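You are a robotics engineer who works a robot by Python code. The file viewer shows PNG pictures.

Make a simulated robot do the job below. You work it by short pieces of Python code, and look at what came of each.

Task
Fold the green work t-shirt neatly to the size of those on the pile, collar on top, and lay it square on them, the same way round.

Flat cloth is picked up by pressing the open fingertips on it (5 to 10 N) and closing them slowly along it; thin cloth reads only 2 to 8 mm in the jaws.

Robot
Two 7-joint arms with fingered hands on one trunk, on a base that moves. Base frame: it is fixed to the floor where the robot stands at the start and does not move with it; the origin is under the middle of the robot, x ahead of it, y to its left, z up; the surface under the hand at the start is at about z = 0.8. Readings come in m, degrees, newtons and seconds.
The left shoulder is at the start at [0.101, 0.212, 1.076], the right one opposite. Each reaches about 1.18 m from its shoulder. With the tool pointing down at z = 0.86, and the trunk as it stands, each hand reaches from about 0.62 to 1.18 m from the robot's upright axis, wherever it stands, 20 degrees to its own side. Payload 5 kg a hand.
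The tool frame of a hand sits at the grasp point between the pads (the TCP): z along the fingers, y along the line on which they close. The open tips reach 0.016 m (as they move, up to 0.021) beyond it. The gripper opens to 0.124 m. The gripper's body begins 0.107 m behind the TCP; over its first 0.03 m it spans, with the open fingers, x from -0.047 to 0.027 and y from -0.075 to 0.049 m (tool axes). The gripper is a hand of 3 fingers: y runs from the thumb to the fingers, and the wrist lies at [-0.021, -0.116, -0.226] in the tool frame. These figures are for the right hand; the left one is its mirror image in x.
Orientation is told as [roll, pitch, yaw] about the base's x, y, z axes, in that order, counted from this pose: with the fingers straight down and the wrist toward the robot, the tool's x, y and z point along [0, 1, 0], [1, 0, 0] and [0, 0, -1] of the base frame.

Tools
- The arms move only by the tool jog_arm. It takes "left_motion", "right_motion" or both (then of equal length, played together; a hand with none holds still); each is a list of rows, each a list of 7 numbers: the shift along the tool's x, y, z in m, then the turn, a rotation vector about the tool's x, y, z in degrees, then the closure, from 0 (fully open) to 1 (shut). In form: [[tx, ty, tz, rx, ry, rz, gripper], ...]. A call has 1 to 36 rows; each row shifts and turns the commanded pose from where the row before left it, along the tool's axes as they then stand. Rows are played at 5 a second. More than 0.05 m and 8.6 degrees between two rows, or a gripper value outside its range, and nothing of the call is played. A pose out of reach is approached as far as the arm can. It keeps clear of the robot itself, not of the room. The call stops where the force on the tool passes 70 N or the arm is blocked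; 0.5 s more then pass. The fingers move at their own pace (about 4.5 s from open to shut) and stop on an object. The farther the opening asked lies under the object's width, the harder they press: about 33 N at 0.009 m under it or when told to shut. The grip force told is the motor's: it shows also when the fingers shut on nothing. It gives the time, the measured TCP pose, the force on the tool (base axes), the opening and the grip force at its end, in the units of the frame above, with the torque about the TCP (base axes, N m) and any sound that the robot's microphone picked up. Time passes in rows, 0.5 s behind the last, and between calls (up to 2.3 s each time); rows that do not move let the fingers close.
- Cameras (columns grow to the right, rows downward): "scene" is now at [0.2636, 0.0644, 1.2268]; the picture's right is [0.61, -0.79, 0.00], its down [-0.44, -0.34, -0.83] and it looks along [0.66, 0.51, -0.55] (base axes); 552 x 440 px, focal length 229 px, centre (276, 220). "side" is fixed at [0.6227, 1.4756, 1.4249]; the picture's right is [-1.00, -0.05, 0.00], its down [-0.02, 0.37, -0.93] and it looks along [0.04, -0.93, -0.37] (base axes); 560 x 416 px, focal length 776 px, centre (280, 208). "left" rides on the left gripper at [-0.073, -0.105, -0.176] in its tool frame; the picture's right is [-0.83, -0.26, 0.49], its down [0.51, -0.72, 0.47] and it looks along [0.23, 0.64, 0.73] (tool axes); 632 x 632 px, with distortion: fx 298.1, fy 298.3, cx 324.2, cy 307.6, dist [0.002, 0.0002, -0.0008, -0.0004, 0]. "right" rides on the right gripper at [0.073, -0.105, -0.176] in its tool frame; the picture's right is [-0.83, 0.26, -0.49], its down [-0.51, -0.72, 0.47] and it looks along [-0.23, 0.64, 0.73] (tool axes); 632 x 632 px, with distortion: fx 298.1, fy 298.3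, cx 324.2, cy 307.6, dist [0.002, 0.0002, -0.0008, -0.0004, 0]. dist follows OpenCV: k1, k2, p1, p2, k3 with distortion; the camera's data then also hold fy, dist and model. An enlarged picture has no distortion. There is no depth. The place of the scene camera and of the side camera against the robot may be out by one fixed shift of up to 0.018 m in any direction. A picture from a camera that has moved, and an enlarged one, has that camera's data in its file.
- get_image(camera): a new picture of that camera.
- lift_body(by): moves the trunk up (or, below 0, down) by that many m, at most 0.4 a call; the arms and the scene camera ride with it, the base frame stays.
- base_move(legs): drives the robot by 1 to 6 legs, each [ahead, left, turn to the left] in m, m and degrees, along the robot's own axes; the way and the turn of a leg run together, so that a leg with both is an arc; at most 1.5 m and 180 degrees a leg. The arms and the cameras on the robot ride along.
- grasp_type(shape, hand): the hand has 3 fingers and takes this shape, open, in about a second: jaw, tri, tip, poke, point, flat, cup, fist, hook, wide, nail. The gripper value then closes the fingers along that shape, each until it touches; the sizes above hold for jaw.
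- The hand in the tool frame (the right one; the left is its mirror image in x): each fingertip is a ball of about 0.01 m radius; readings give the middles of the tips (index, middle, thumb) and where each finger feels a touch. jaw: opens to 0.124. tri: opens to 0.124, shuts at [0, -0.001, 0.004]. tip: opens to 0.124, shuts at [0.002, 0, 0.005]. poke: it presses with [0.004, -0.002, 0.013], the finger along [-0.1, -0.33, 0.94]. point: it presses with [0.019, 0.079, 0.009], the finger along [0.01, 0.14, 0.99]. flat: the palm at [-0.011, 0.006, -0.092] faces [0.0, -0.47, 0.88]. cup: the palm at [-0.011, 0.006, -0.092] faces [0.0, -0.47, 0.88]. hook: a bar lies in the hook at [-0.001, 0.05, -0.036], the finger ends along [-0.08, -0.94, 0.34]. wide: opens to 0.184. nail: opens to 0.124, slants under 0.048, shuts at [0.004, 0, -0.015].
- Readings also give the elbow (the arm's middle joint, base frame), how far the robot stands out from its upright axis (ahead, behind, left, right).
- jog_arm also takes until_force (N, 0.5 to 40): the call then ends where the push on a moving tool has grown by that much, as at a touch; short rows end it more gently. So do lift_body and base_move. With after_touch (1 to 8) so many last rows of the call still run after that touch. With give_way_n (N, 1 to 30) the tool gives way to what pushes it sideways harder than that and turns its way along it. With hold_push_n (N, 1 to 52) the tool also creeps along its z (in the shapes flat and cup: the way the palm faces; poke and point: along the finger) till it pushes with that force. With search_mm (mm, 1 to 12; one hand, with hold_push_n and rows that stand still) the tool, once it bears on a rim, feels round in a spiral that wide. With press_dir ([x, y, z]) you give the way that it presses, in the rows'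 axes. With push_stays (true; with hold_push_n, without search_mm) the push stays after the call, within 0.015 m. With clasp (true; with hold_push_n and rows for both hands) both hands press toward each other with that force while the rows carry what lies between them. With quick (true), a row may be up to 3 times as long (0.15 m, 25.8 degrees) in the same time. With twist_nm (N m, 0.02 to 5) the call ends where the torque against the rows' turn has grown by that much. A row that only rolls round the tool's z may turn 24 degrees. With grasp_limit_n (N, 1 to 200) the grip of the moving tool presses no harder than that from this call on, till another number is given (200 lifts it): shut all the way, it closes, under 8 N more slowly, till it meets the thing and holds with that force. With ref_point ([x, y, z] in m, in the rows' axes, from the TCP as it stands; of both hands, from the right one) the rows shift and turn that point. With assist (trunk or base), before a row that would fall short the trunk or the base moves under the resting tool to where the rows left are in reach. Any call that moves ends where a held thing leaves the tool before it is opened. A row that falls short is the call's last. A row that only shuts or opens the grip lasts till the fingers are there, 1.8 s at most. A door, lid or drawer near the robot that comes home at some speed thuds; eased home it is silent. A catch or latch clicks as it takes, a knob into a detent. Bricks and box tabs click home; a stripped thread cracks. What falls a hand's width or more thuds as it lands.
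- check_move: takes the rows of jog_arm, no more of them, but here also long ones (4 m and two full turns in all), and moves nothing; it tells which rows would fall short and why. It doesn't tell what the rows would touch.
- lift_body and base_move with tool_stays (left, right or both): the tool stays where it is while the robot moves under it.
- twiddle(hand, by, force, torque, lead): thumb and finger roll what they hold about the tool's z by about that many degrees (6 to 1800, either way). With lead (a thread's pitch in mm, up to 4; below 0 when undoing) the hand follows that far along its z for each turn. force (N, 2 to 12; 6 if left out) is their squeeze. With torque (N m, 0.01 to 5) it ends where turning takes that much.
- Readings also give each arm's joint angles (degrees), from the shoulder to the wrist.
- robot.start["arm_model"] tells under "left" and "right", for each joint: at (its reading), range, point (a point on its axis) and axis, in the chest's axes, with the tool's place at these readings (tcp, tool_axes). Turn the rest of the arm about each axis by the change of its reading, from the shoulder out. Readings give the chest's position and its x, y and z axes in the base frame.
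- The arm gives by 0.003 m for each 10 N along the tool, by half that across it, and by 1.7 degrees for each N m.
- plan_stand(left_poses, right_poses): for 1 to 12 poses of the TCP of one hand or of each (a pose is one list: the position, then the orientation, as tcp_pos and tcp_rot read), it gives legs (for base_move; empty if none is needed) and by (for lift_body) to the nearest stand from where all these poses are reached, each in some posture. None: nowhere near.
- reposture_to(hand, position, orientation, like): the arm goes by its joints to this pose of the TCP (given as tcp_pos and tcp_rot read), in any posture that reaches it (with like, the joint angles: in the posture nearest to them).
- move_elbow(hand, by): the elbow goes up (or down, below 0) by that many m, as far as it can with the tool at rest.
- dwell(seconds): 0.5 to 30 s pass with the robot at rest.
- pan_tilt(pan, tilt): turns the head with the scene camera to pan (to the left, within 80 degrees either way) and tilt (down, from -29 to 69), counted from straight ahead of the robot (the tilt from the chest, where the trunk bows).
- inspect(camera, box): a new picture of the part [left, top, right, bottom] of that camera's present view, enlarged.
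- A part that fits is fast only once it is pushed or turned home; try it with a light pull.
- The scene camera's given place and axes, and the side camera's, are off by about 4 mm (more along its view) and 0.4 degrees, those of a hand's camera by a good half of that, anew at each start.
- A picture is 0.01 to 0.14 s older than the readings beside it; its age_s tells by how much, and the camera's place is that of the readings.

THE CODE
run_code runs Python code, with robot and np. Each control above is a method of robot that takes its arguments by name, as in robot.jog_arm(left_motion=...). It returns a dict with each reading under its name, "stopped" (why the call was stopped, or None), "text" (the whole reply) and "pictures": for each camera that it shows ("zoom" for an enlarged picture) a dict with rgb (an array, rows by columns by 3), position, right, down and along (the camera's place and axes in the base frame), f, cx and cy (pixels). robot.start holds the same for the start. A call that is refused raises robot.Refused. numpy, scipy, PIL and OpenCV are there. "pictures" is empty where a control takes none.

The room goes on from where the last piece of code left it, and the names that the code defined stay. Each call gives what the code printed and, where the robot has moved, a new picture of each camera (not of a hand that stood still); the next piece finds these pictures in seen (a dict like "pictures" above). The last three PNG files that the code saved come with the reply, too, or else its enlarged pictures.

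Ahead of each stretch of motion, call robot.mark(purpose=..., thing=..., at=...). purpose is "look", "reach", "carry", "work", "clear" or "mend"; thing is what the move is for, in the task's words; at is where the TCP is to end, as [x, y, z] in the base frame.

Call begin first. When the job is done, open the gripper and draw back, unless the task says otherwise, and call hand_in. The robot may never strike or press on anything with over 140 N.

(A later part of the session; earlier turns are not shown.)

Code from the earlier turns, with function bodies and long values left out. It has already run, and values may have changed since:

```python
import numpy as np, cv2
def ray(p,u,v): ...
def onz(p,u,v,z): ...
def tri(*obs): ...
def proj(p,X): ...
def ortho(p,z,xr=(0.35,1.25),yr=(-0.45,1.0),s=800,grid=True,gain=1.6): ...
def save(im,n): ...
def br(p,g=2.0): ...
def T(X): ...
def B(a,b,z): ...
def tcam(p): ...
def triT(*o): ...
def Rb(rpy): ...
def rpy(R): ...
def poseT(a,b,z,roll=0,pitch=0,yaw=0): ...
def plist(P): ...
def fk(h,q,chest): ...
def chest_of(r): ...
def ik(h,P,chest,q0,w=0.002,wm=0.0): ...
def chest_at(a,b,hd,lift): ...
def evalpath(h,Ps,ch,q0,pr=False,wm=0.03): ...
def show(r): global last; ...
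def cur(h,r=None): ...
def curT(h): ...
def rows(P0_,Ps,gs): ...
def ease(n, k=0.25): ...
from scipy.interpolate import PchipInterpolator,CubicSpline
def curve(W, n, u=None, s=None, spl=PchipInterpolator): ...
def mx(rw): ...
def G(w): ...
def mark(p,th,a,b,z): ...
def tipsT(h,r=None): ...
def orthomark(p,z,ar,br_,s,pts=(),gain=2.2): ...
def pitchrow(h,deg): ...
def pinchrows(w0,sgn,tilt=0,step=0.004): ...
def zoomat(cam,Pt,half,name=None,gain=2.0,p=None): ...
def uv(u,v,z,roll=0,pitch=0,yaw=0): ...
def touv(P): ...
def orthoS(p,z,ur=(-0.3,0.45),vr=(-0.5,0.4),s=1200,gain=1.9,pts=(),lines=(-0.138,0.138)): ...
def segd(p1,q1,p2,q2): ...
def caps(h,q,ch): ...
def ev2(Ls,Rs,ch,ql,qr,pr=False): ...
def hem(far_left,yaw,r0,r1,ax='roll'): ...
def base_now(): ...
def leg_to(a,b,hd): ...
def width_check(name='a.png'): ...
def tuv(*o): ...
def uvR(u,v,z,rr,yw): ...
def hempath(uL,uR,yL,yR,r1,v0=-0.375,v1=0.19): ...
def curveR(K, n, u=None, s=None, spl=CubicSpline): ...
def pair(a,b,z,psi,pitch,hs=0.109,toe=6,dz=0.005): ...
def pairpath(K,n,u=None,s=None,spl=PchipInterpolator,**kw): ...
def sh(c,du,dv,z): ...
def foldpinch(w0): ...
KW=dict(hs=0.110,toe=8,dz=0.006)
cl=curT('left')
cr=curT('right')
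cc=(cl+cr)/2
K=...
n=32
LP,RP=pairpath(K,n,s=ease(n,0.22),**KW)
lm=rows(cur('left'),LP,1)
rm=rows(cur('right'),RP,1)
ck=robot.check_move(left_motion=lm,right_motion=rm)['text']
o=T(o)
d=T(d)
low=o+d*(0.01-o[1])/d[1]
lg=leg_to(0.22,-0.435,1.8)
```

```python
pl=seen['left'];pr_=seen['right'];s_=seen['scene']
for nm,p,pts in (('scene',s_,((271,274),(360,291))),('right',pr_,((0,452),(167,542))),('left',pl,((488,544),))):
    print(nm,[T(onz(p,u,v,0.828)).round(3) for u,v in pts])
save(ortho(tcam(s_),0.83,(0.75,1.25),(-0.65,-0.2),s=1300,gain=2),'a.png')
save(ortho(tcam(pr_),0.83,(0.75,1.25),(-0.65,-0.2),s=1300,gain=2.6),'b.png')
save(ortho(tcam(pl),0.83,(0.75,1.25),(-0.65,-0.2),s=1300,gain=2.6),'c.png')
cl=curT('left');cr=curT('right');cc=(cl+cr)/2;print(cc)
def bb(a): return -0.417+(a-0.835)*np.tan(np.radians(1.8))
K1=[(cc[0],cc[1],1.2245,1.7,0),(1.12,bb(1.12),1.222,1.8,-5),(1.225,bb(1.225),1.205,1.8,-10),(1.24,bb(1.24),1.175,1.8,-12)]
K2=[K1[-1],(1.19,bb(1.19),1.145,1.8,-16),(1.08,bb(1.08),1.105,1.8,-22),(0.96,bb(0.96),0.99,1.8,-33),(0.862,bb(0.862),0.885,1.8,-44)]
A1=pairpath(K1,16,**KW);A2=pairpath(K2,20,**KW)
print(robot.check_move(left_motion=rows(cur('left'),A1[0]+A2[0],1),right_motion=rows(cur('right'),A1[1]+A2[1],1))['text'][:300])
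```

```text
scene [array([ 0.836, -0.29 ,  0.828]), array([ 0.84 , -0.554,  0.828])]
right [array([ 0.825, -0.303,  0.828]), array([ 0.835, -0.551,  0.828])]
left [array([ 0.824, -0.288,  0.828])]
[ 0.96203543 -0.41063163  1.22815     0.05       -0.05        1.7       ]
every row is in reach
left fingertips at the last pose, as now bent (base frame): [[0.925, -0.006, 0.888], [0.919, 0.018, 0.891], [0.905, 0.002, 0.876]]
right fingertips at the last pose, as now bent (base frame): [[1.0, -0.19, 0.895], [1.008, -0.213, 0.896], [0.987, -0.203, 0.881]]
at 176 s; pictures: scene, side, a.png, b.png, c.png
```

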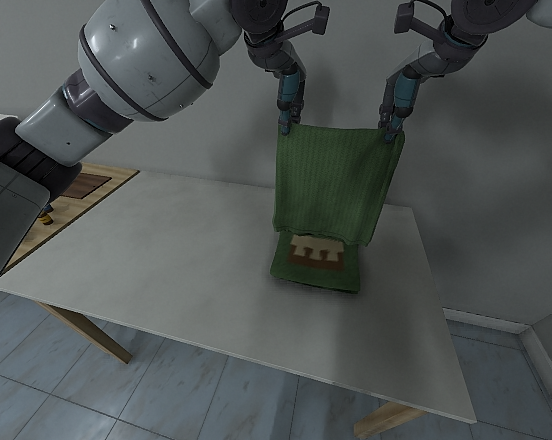

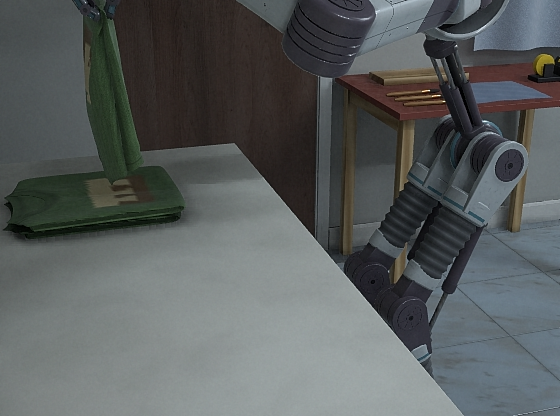

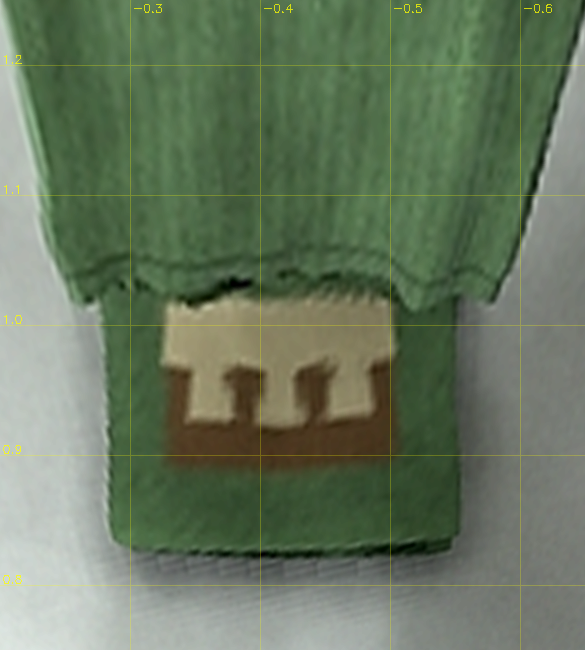

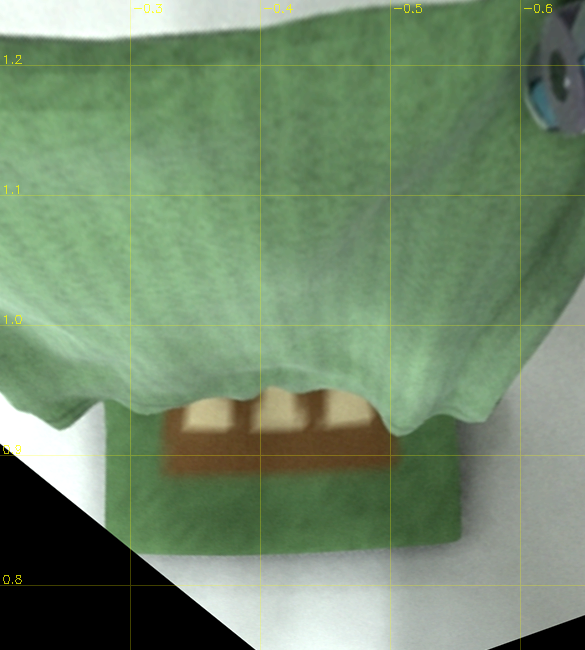

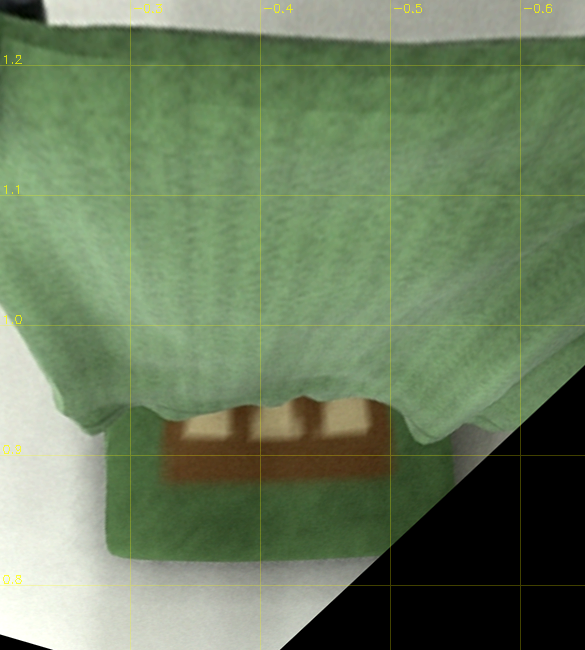

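```python
def bb(a): return -0.409+(a-0.835)*np.tan(np.radians(1.0))
K=[(cc[0],cc[1],1.2245,1.7,0),(1.11,bb(1.11),1.223,1.5,-5),(1.215,bb(1.215),1.208,1.5,-10),(1.243,bb(1.243),1.18,1.5,-13),(1.215,bb(1.215),1.153,1.5,-16),(1.15,bb(1.15),1.13,1.5,-20),(1.085,bb(1.085),1.10,1.5,-23)]
n=32
LP,RP=pairpath(K,n,u=[0,0.22,0.41,0.56,0.70,0.85,1],s=ease(n,0.15),**KW)
lm=rows(cur('left'),LP,1);rm=rows(cur('right'),RP,1);print(mx(lm),mx(rm))
ck=robot.check_move(left_motion=lm,right_motion=rm)['text'];print(ck[:100])
if ck.startswith('every'):
    r=robot.jog_arm(left_motion=lm,right_motion=rm);show(r)
    zz=robot.inspect(camera='side',box=[0,110,190,251])['pictures']['zoom'];save(br(zz,2.3),'a.png')
    zoomat('scene',(1.1,-0.41,0.9),70,'b.png',2.2)
```

```text
(np.float64(0.025), np.float64(1.0)) (np.float64(0.025), np.float64(1.0))
every row is in reach
left fingertips at the last pose, as now bent (base frame): [[1.132, 0.08, 1.0
stopped None t 182.9
left T [ 1.0822 -0.2945  1.0997] rot [  3.3 -22.5  -7.2] F [ 0.2 -1.  -0.3] w 0.0035 g 24.2 
   q [93.4, 40.2, -63.1, 105.5, 29.7, -69.9, 52.1] elb [0.64 0.08 1.15] 
   tips [[-0.0099, 0.0118, 0.0042], [0.0145, 0.0128, 0.0049], [0.0018, -0.0104, 0.0026]]
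right T [ 1.0879 -0.5154  1.1063] rot [ -3.5 -22.9  10.2] F [-0.7 -0.8  0. ] w 0.0031 g 23.4 
   q [125.5, 43.3, -104.6, 105.9, 36.3, -56.2, 76.3] elb [ 0.67 -0.93  1.33] 
   tips [[0.0078, 0.0141, 0.006], [-0.0163, 0.0092, 0.0042], [0.0036, -0.0092, 0.0027]]
at 184 s; pictures: scene, right, left, side, a.png, b.png
```

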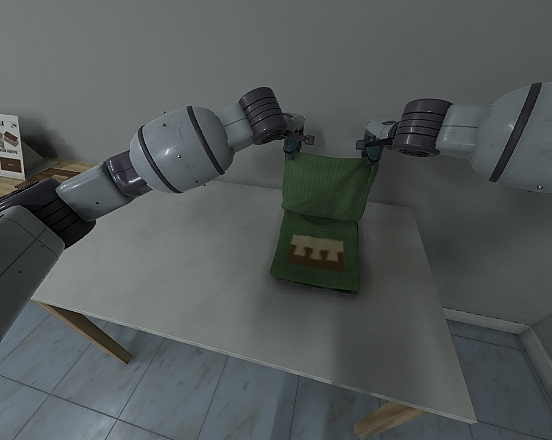

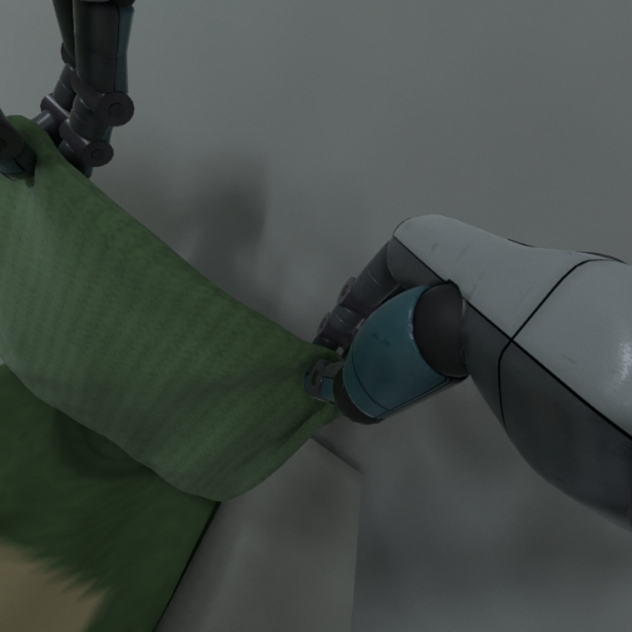

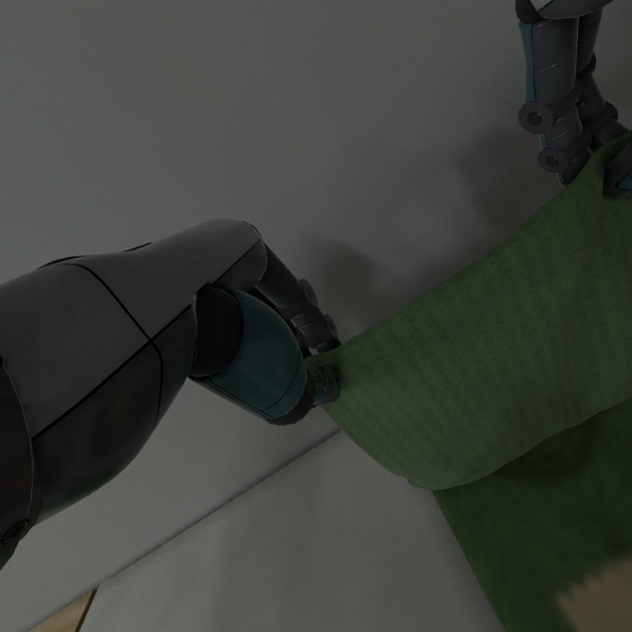

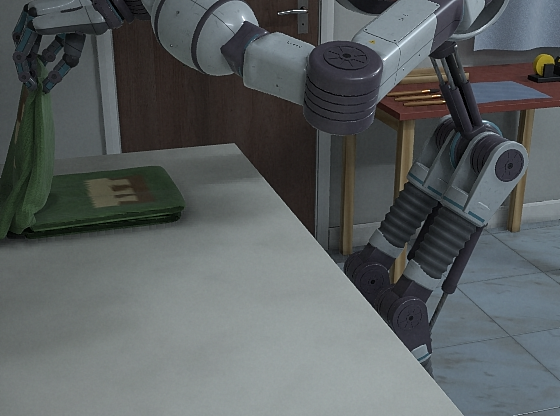

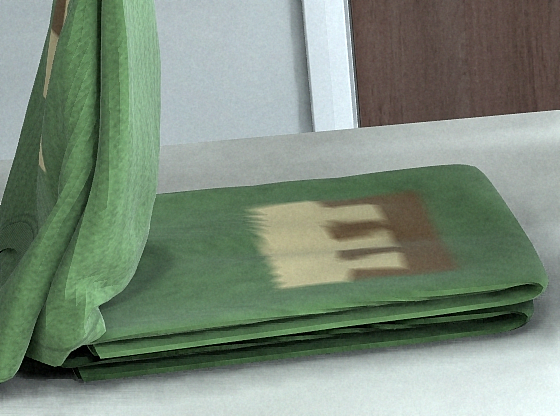

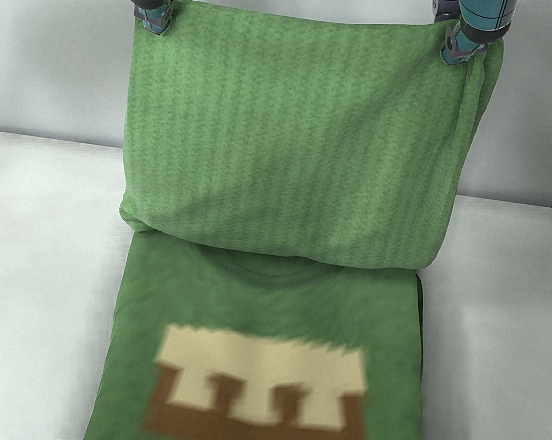

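```python
K=[(1.085,bb(1.085),1.10,1.5,-23),(0.965,bb(0.965),1.0,1.5,-33),(0.862,bb(0.862),0.89,1.5,-44)]
n=20
LP,RP=pairpath(K,n,s=ease(n,0.22),**KW)
lm=rows(cur('left'),LP,1);rm=rows(cur('right'),RP,1);print(mx(lm),mx(rm))
ck=robot.check_move(left_motion=lm,right_motion=rm)['text'];print(ck[:100])
if ck.startswith('every'):
    r=robot.jog_arm(left_motion=lm,right_motion=rm);show(r)
    zz=robot.inspect(camera='side',box=[0,120,200,268])['pictures']['zoom'];save(br(zz,2.3),'a.png')
    zs=zoomat('scene',(1.0,-0.41,0.85),62,'b.png',2.2);save(ortho(tcam(zs),0.845,(0.75,1.3),(-0.65,-0.2),s=1400,gain=2),'c.png')
```

```text
(np.float64(0.02), np.float64(1.5)) (np.float64(0.02), np.float64(1.5))
every row is in reach
left fingertips at the last pose, as now bent (base frame): [[0.925, 0.001, 0.
stopped None t 188.4
left T [ 0.8603 -0.2991  0.8893] rot [  8.  -43.4  -9.9] F [ 0.9 -1.4  0.1] w 0.0031 g 23.8 
   q [59.3, 51.4, -73.7, 129.7, -33.9, -68.7, 82.0] elb [0.46 0.14 1.01] 
   tips [[-0.0099, 0.0118, 0.0042], [0.0145, 0.0128, 0.0049], [0.0025, -0.0101, 0.0013]]
right T [ 0.8642 -0.5181  0.8958] rot [ -7.7 -43.2  12.5] F [-0.7 -1.7  1.1] w 0.0031 g 23.9 
   q [97.6, 48.9, -116.8, 130.6, -28.4, -83.5, 104.2] elb [ 0.62 -0.97  1.16] 
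   tips [[0.0078, 0.0141, 0.006], [-0.0159, 0.0105, 0.0034], [0.0037, -0.009, 0.002]]
at 190 s; pictures: scene, right, left, side, a.png, b.png, c.png
```

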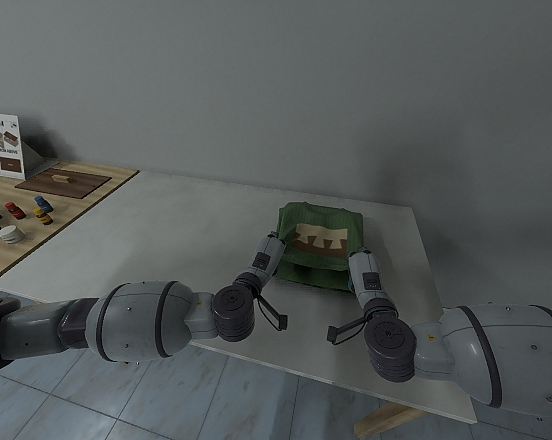

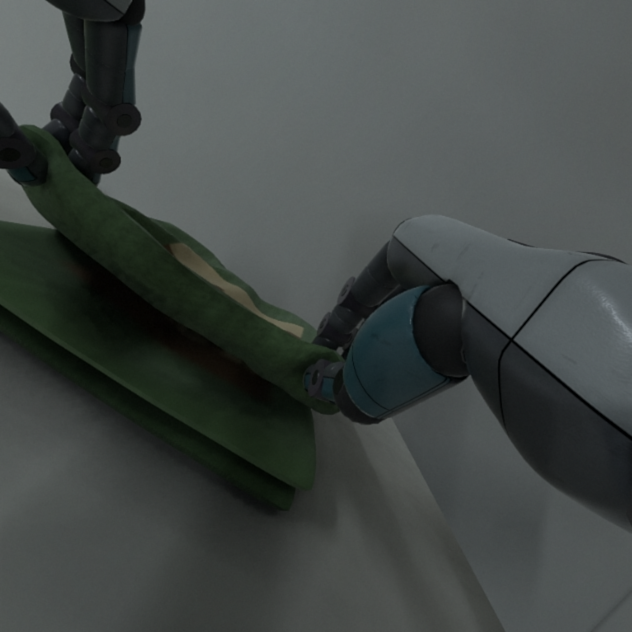

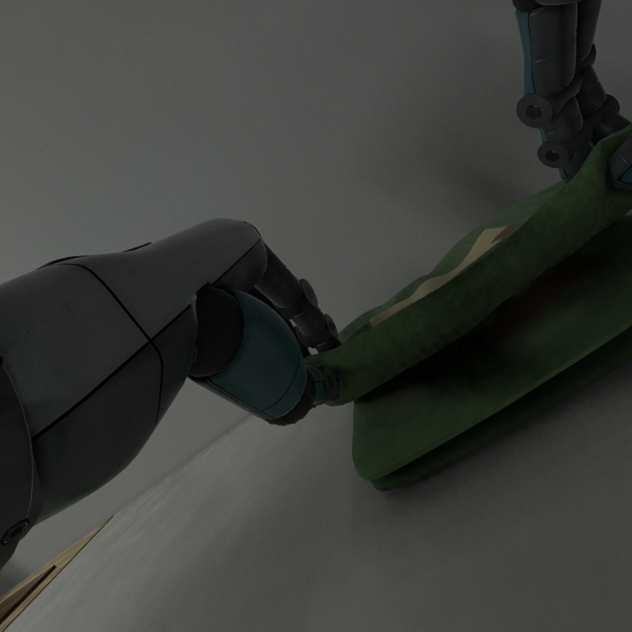

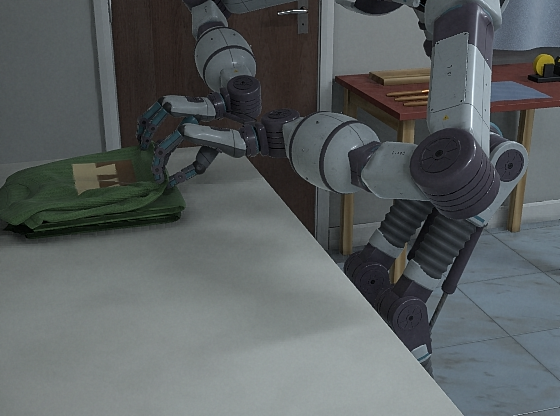

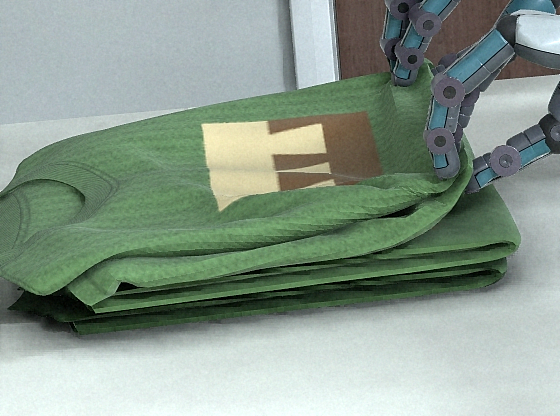

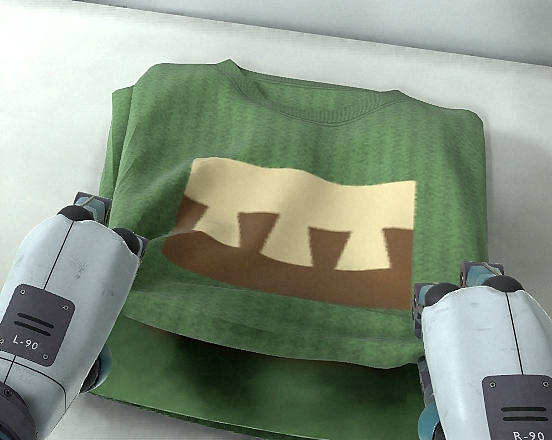

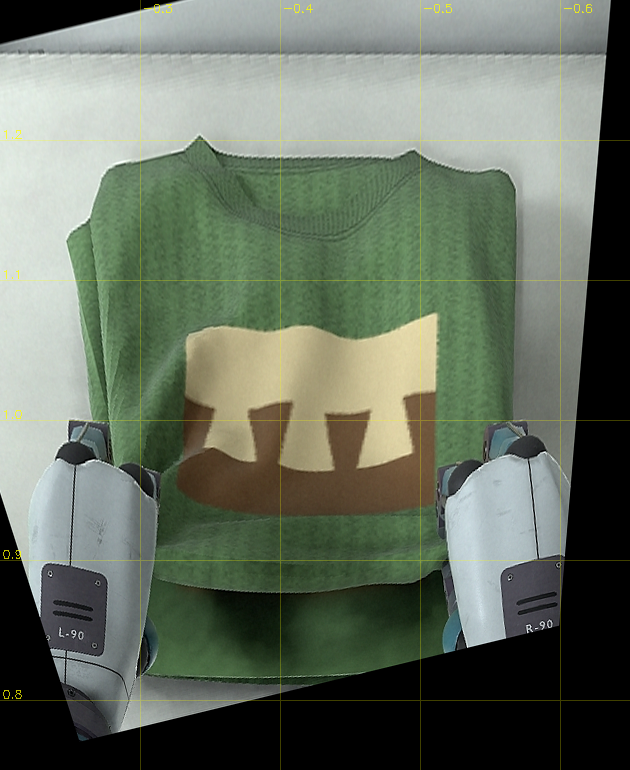

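```python
KW2=dict(KW);KW2['hs']=0.1115
K=[(0.862,bb(0.862),0.8895,1.5,-44),(0.838,-0.4095,0.874,1.5,-47),(0.824,-0.41,0.859,1.5,-50)]
LP,RP=pairpath(K,9,**KW2)
lm=rows(cur('left'),LP,1);rm=rows(cur('right'),RP,1);print(mx(lm),mx(rm))
ck=robot.check_move(left_motion=lm,right_motion=rm)['text'];print(ck[:100])
def pile_views():
    zz=robot.inspect(camera='side',box=[0,130,205,282])['pictures']['zoom'];save(br(zz,2.3),'a.png')
    zs=zoomat('scene',(1.0,-0.41,0.84),62,'b.png',2.2);save(ortho(tcam(zs),0.845,(0.75,1.3),(-0.65,-0.2),s=1400,gain=2),'c.png')
    return zz,zs
if ck.startswith('every'):
    r=robot.jog_arm(left_motion=lm,right_motion=rm);show(r)
    zz,zs=pile_views()
```

```text
(np.float64(0.008), np.float64(1.0)) (np.float64(0.008), np.float64(1.0))
every row is in reach
left fingertips at the last pose, as now bent (base frame): [[0.887, -0.011, 0
stopped None t 195.3
left T [ 0.8214 -0.2993  0.8591] rot [  9.3 -49.5 -10.8] F [ 1.4 -1.9  1.2] w 0.0031 g 23.7 
   q [52.5, 51.7, -76.5, 128.6, -50.2, -69.6, 88.9] elb [0.43 0.14 0.99] 
   tips [[-0.0099, 0.0118, 0.0042], [0.0145, 0.0128, 0.0049], [0.0025, -0.0101, 0.0013]]
right T [ 0.8272 -0.5207  0.8652] rot [ -9.1 -49.6  13.7] F [-0.3 -1.7  2.2] w 0.0031 g 24.0 
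   q [90.9, 47.9, -120.2, 129.3, -42.6, -89.6, 106.8] elb [ 0.61 -0.96  1.12] 
   tips [[0.0078, 0.0141, 0.006], [-0.0159, 0.0105, 0.0034], [0.0037, -0.009, 0.002]]
at 197 s; pictures: scene, right, left, side, a.png, b.png, c.png
```

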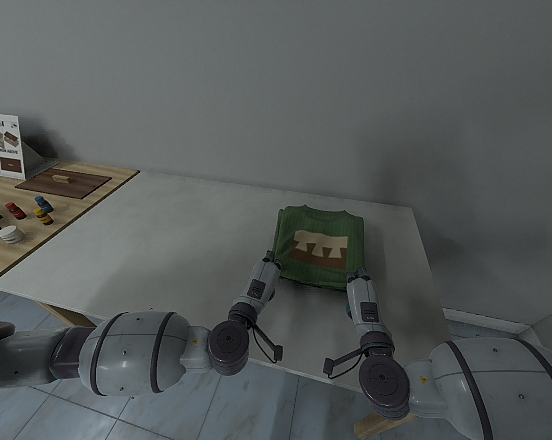

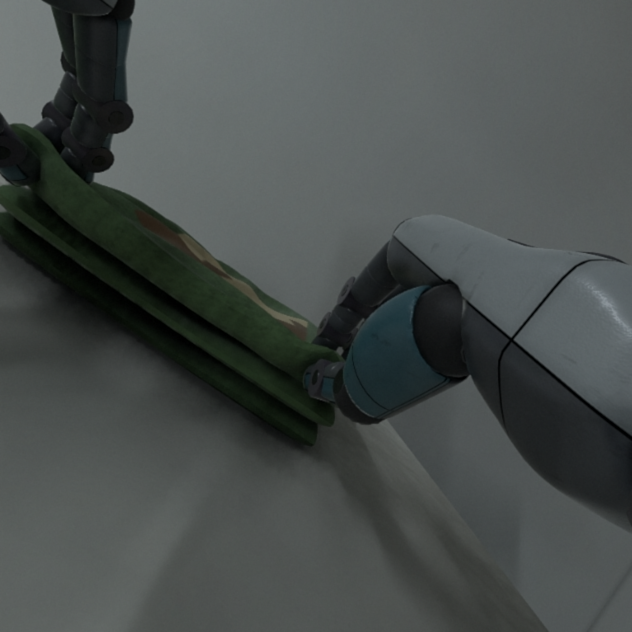

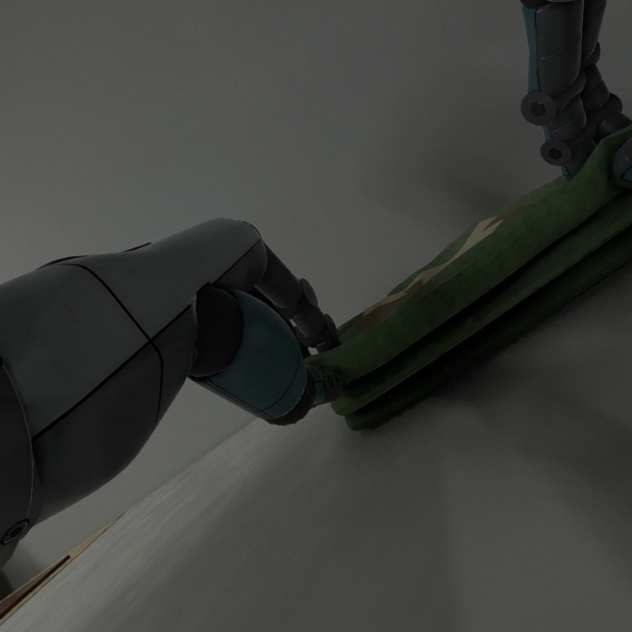

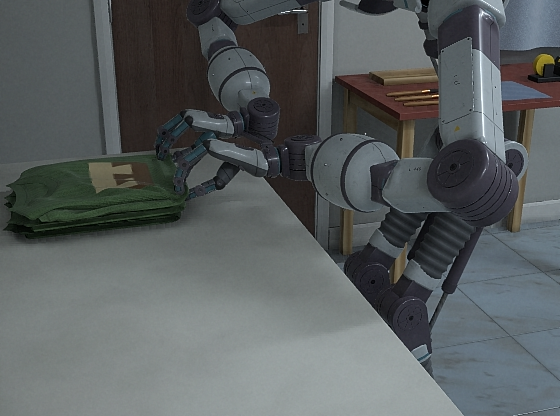

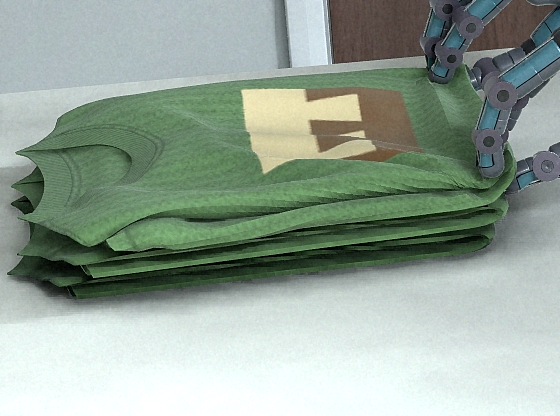

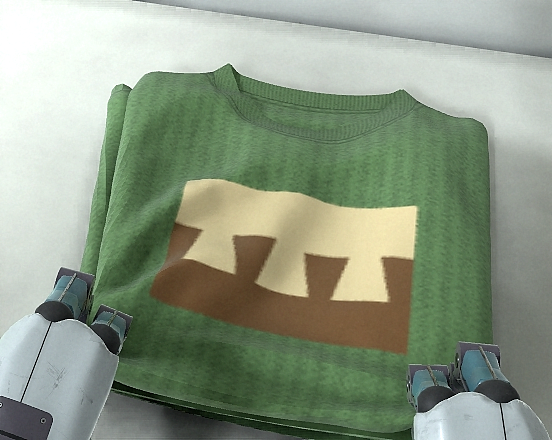

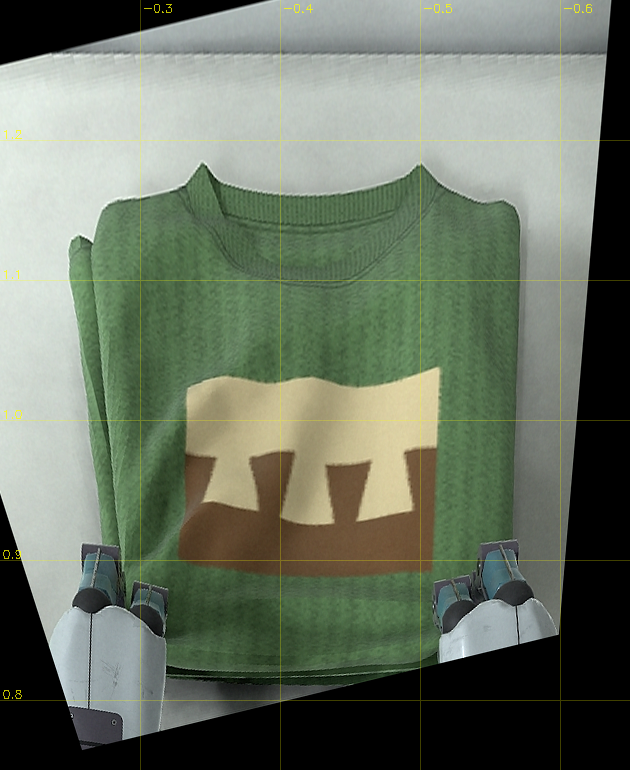

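```python
mark('clear','folded green work t-shirt',0.72,-0.41,0.95)
go=G(0.024)
K=[(0.8255,-0.41,0.8655,1.5,-50),(0.80,-0.4105,0.866,1.5,-48),(0.765,-0.411,0.885,1.5,-40),(0.73,-0.412,0.96,1.5,-20)]
n=14
s=ease(n,0.35)
Ws=PchipInterpolator([0,0.2,0.5,1],np.c_[np.array(K),[0.1115,0.1125,0.13,0.2]],axis=0)(s)
PW=[pair(*w[:5],hs=w[5],toe=8,dz=0.006) for w in Ws]
p0=pair(*K[0],hs=0.1115,toe=8,dz=0.006);pm=pair(0.825,-0.41,0.8625,1.5,-50,hs=0.1115,toe=8,dz=0.006)
LP=[poseT(*pm[0]),poseT(*p0[0]),poseT(*p0[0]),poseT(*p0[0]),poseT(*p0[0])]+[poseT(*w[0]) for w in PW]
RP=[poseT(*pm[1]),poseT(*p0[1]),poseT(*p0[1]),poseT(*p0[1]),poseT(*p0[1])]+[poseT(*w[1]) for w in PW]
lm=rows(cur('left'),LP,go);rm=rows(cur('right'),RP,go);print(mx(lm),mx(rm))
ck=robot.check_move(left_motion=lm,right_motion=rm)['text'];print(ck[:300])
if ck.startswith('every'):
    r=robot.jog_arm(left_motion=lm,right_motion=rm);show(r)
    zz,zs=pile_views()
```

```text
(np.float64(0.023), np.float64(4.1)) (np.float64(0.023), np.float64(4.1))
left hand would fall short: row 14, 15, 16, 17, 18 (row 14: joint 4 at its end (1 is at the shoulder); short by 0.017 m and 3.0 degrees; the last pose is in reach with the trunk moved by 0.1 m; with assist the robot looks for a place from which the rows are in reach)
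right hand would fall short: row
at 198 s; pictures: scene, side
```

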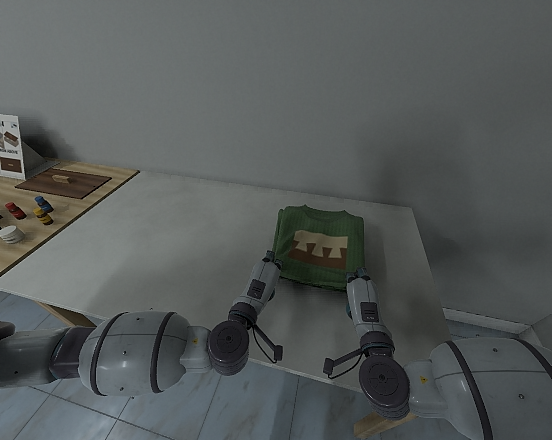

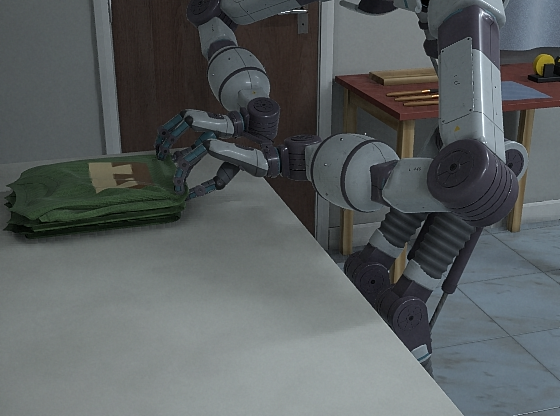

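```python
K=[(0.8255,-0.41,0.8655,1.5,-50),(0.803,-0.4105,0.866,1.5,-47),(0.785,-0.411,0.885,1.5,-35),(0.82,-0.412,0.96,1.5,-5)]
n=16
s=ease(n,0.3)
Ws=PchipInterpolator([0,0.2,0.48,1],np.c_[np.array(K),[0.1115,0.1125,0.135,0.22]],axis=0)(s)
PW=[pair(*w[:5],hs=w[5],toe=8,dz=0.006) for w in Ws]
LP=[poseT(*pm[0]),poseT(*p0[0]),poseT(*p0[0]),poseT(*p0[0]),poseT(*p0[0])]+[poseT(*w[0]) for w in PW]
RP=[poseT(*pm[1]),poseT(*p0[1]),poseT(*p0[1]),poseT(*p0[1]),poseT(*p0[1])]+[poseT(*w[1]) for w in PW]
lm=rows(cur('left'),LP,go);rm=rows(cur('right'),RP,go);print(mx(lm),mx(rm))
ck=robot.check_move(left_motion=lm,right_motion=rm)['text'];print(ck[:300])
if ck.startswith('every'):
    r=robot.jog_arm(left_motion=lm,right_motion=rm);show(r)
    zz,zs=pile_views()
```

```text
(np.float64(0.021), np.float64(5.1)) (np.float64(0.022), np.float64(5.1))
every row is in reach
left fingertips at the last pose, as now bent (base frame): [[0.844, 0.087, 0.955], [0.839, 0.112, 0.955], [0.82, 0.094, 0.956]]
right fingertips at the last pose, as now bent (base frame): [[1.0, -0.303, 0.961], [1.008, -0.326, 0.963], [0.981, -0.318, 0.963]]
stopped None t 205.7
left T [ 0.8131 -0.1911  0.9595] rot [ 0.6 -5.3 -6.5] F [ 0.  -0.2 -0.1] w 0.025 g 0.0 
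   q [77.3, 67.2, -63.4, 135.3, 38.2, -71.4, 60.8] elb [0.45 0.22 1.15] 
   tips [[-0.0092, 0.0223, 0.0044], [0.0153, 0.0215, 0.0055], [0.0007, -0.0227, 0.0035]]
right T [ 0.8264 -0.6323  0.9664] rot [-0.7 -4.9  9.7] F [-0.5 -0.7  0.2] w 0.0238 g 0.1 
   q [122.1, 68.0, -112.6, 135.3, 39.3, -61.0, 75.2] elb [ 0.51 -1.06  1.29] 
   tips [[0.0087, 0.0209, 0.0047], [-0.0166, 0.0211, 0.0055], [-0.0002, -0.0226, 0.0037]]
at 206 s; pictures: scene, right, left, side, a.png, b.png, c.png
```

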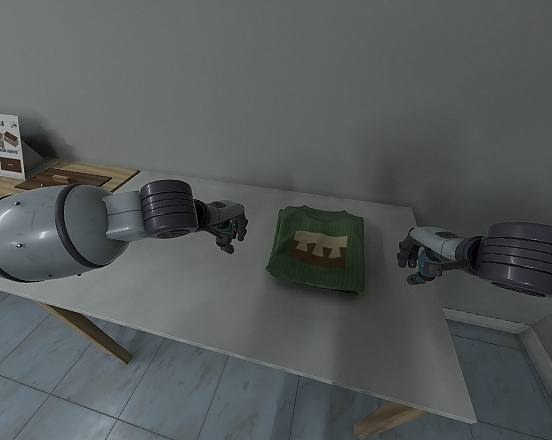

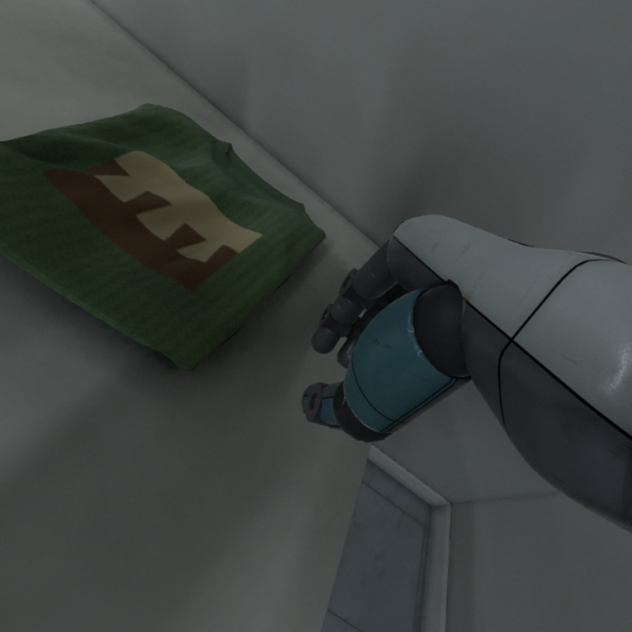

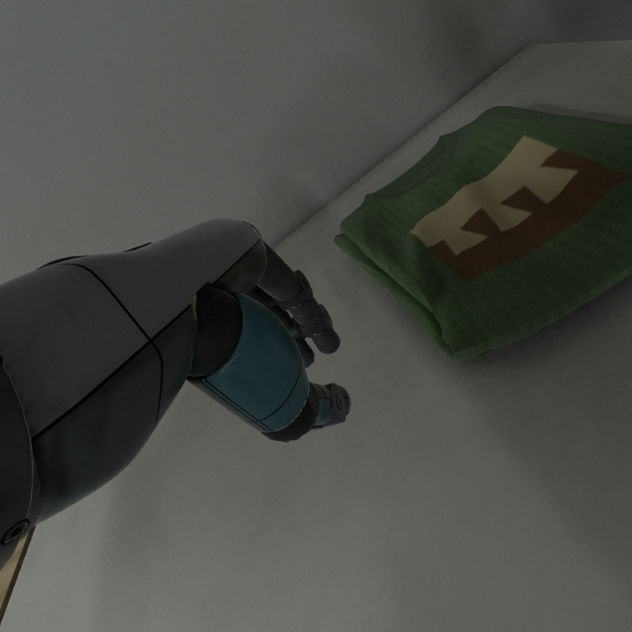

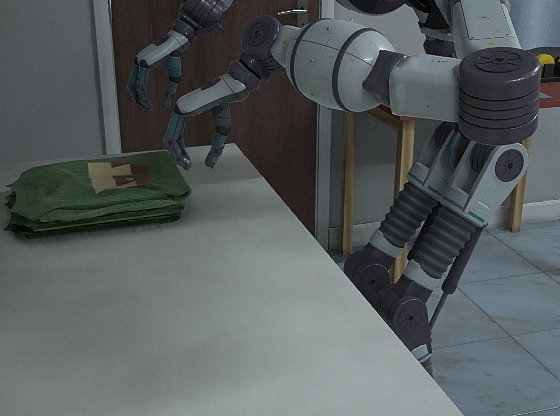

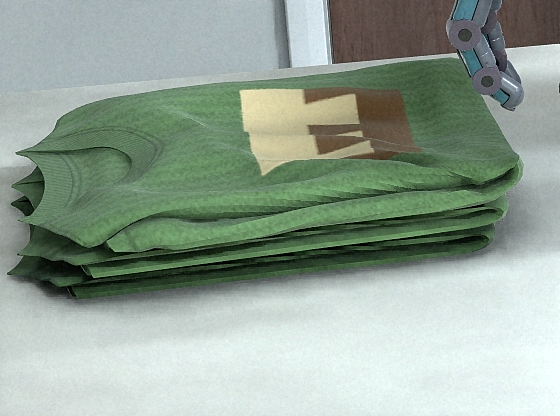

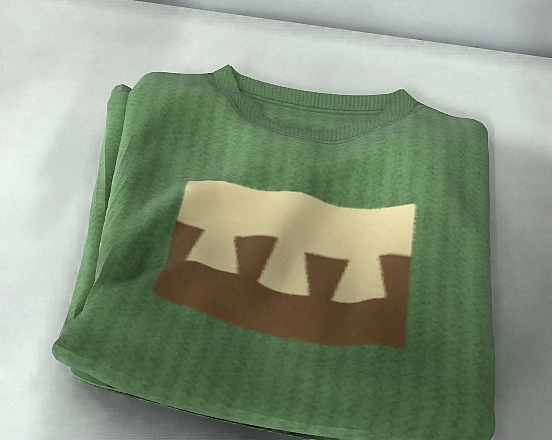

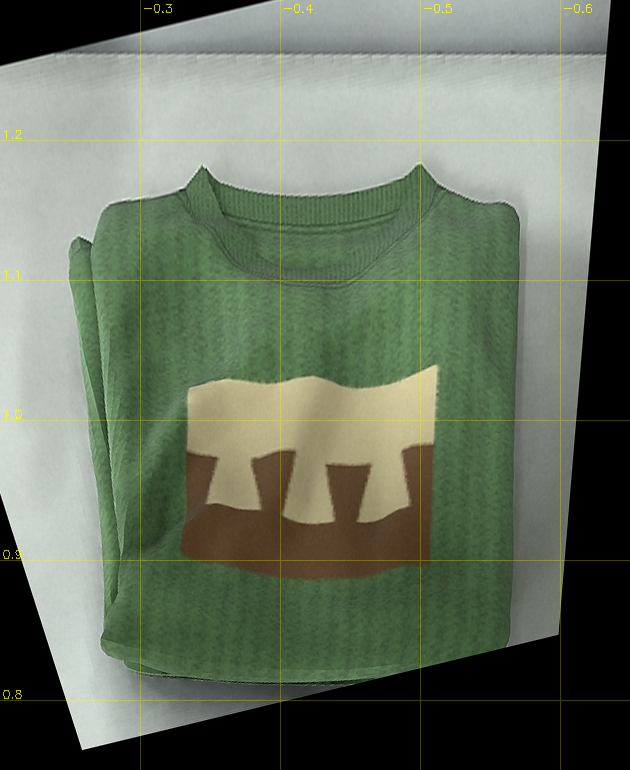

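```python
zl=robot.inspect(camera='left',box=[322,70,632,380])['pictures']['zoom'];save(br(zl,3),'a.png')
zr=robot.inspect(camera='right',box=[0,70,335,405])['pictures']['zoom'];save(br(zr,3),'b.png')
zs2=robot.inspect(camera='scene',box=[252,196,380,298])['pictures']['zoom'];save(br(zs2,2.2),'c.png')
```

```text
at 206 s; pictures: a.png, b.png, c.png
```

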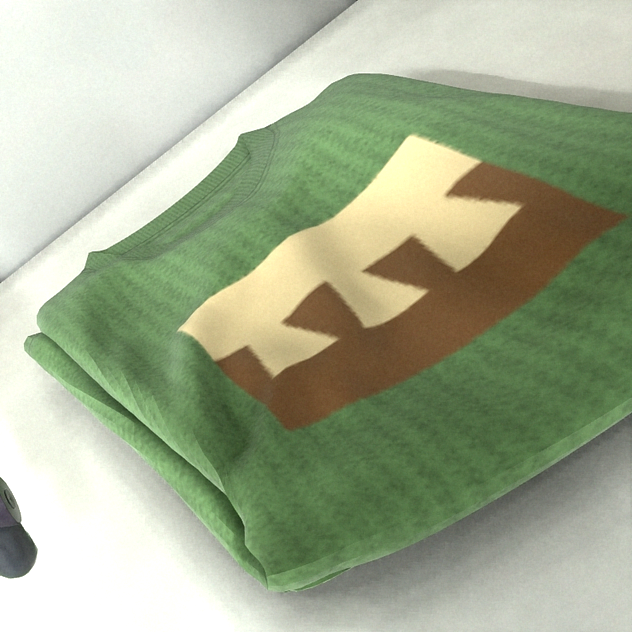

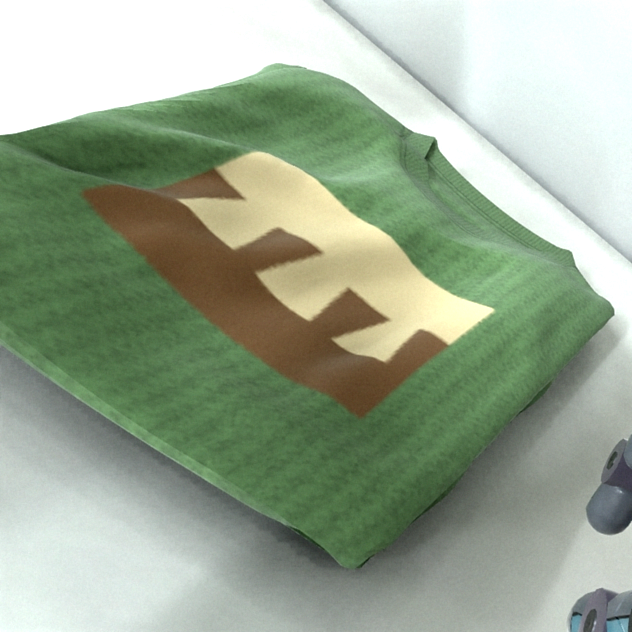

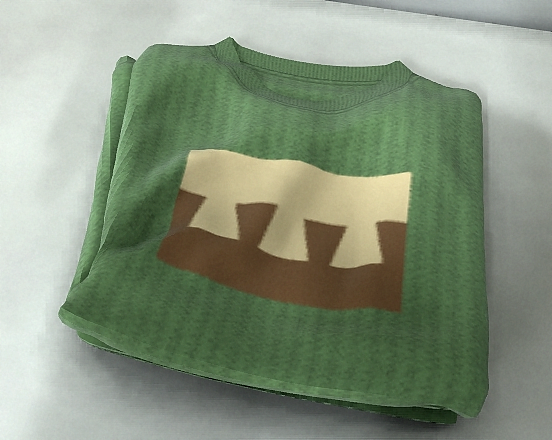

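```python
import inspect as _i
ps=robot.get_image(camera='scene')['pictures']['scene']
pd=robot.get_image(camera='side')['pictures']['side']
pl=robot.get_image(camera='left')['pictures']['left']
pr=robot.get_image(camera='right')['pictures']['right']
from PIL import Image
Image.fromarray(ps['rgb']).resize((1104,880),Image.LANCZOS).save('s.png')
Image.fromarray(pd['rgb']).resize((1120,832),Image.LANCZOS).save('d.png')
Image.fromarray(np.hstack([pl['rgb'],pr['rgb']])).save('lr.png')
```

```text
at 206 s; pictures: s.png, d.png, lr.png
```

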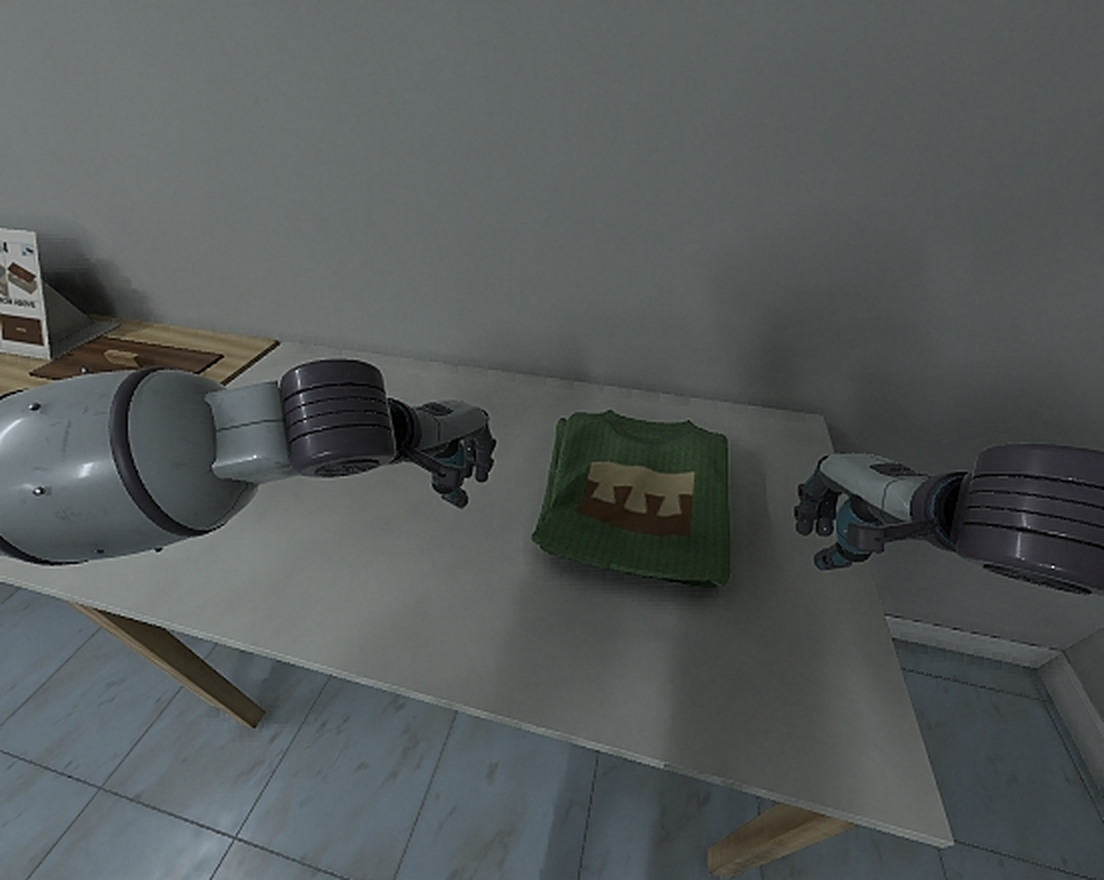

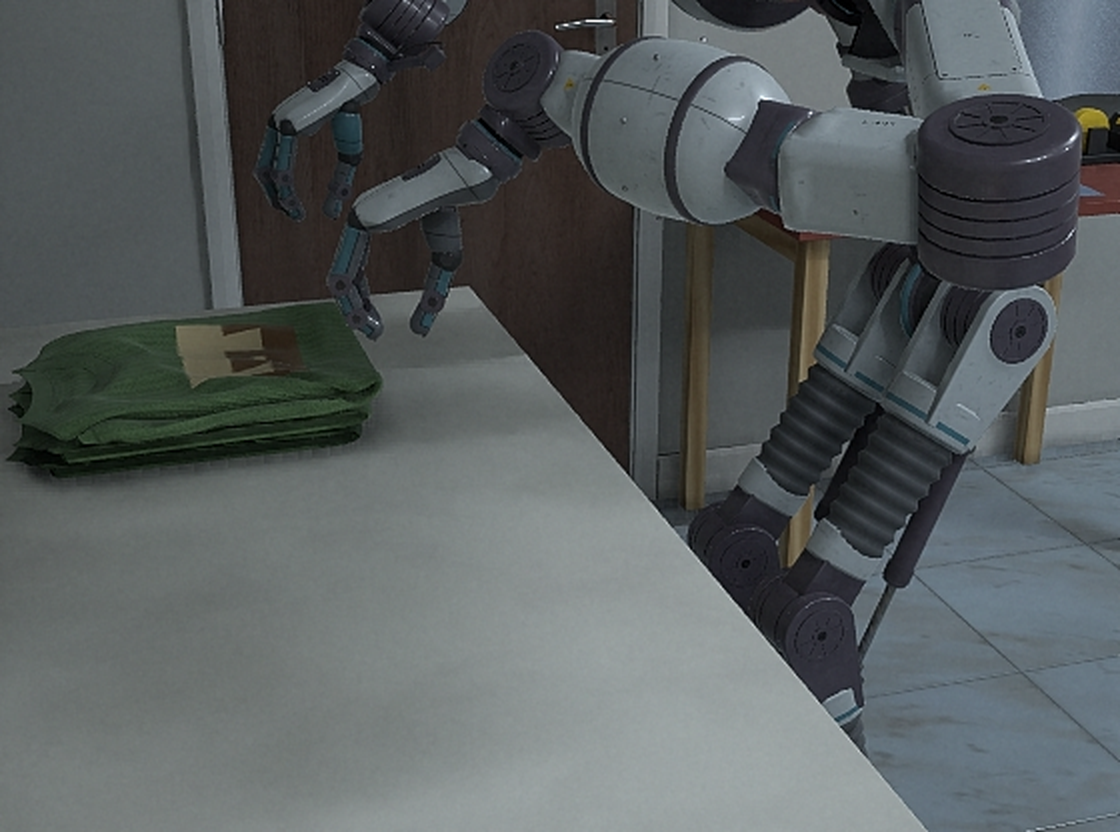

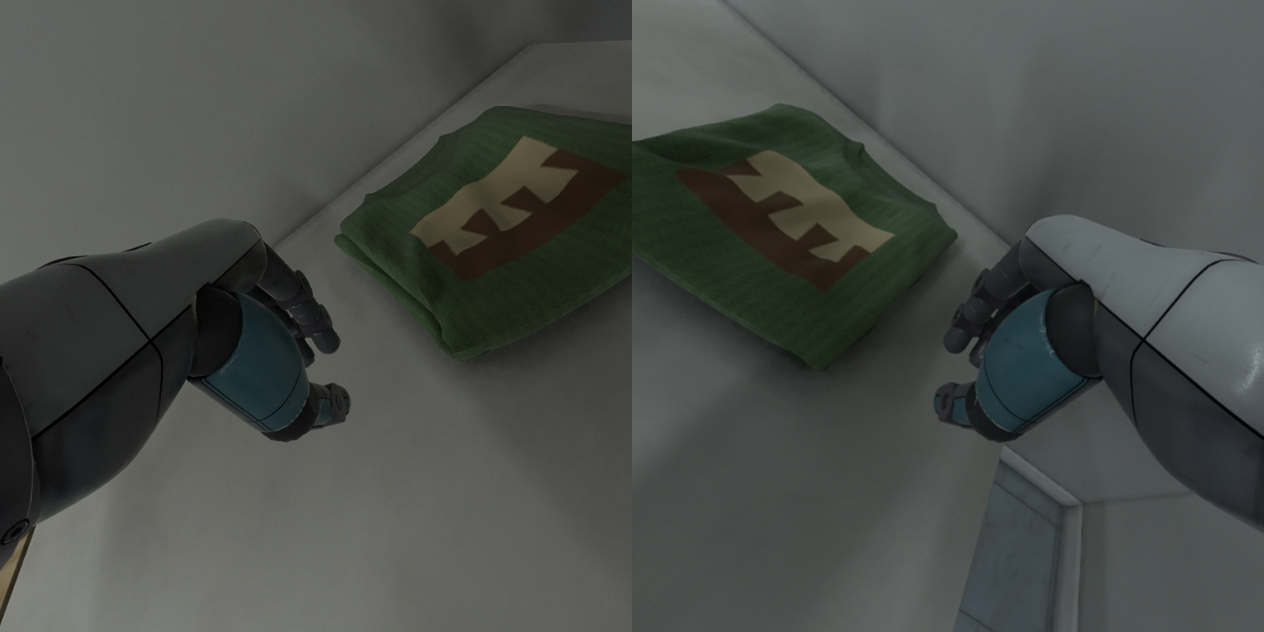

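```python
zz,zs=pile_views()
print(zz['rgb'].shape,zs['rgb'].shape)
```

```text
(416, 560, 3) (440, 552, 3)
at 206 s; pictures: a.png, b.png, c.png
```

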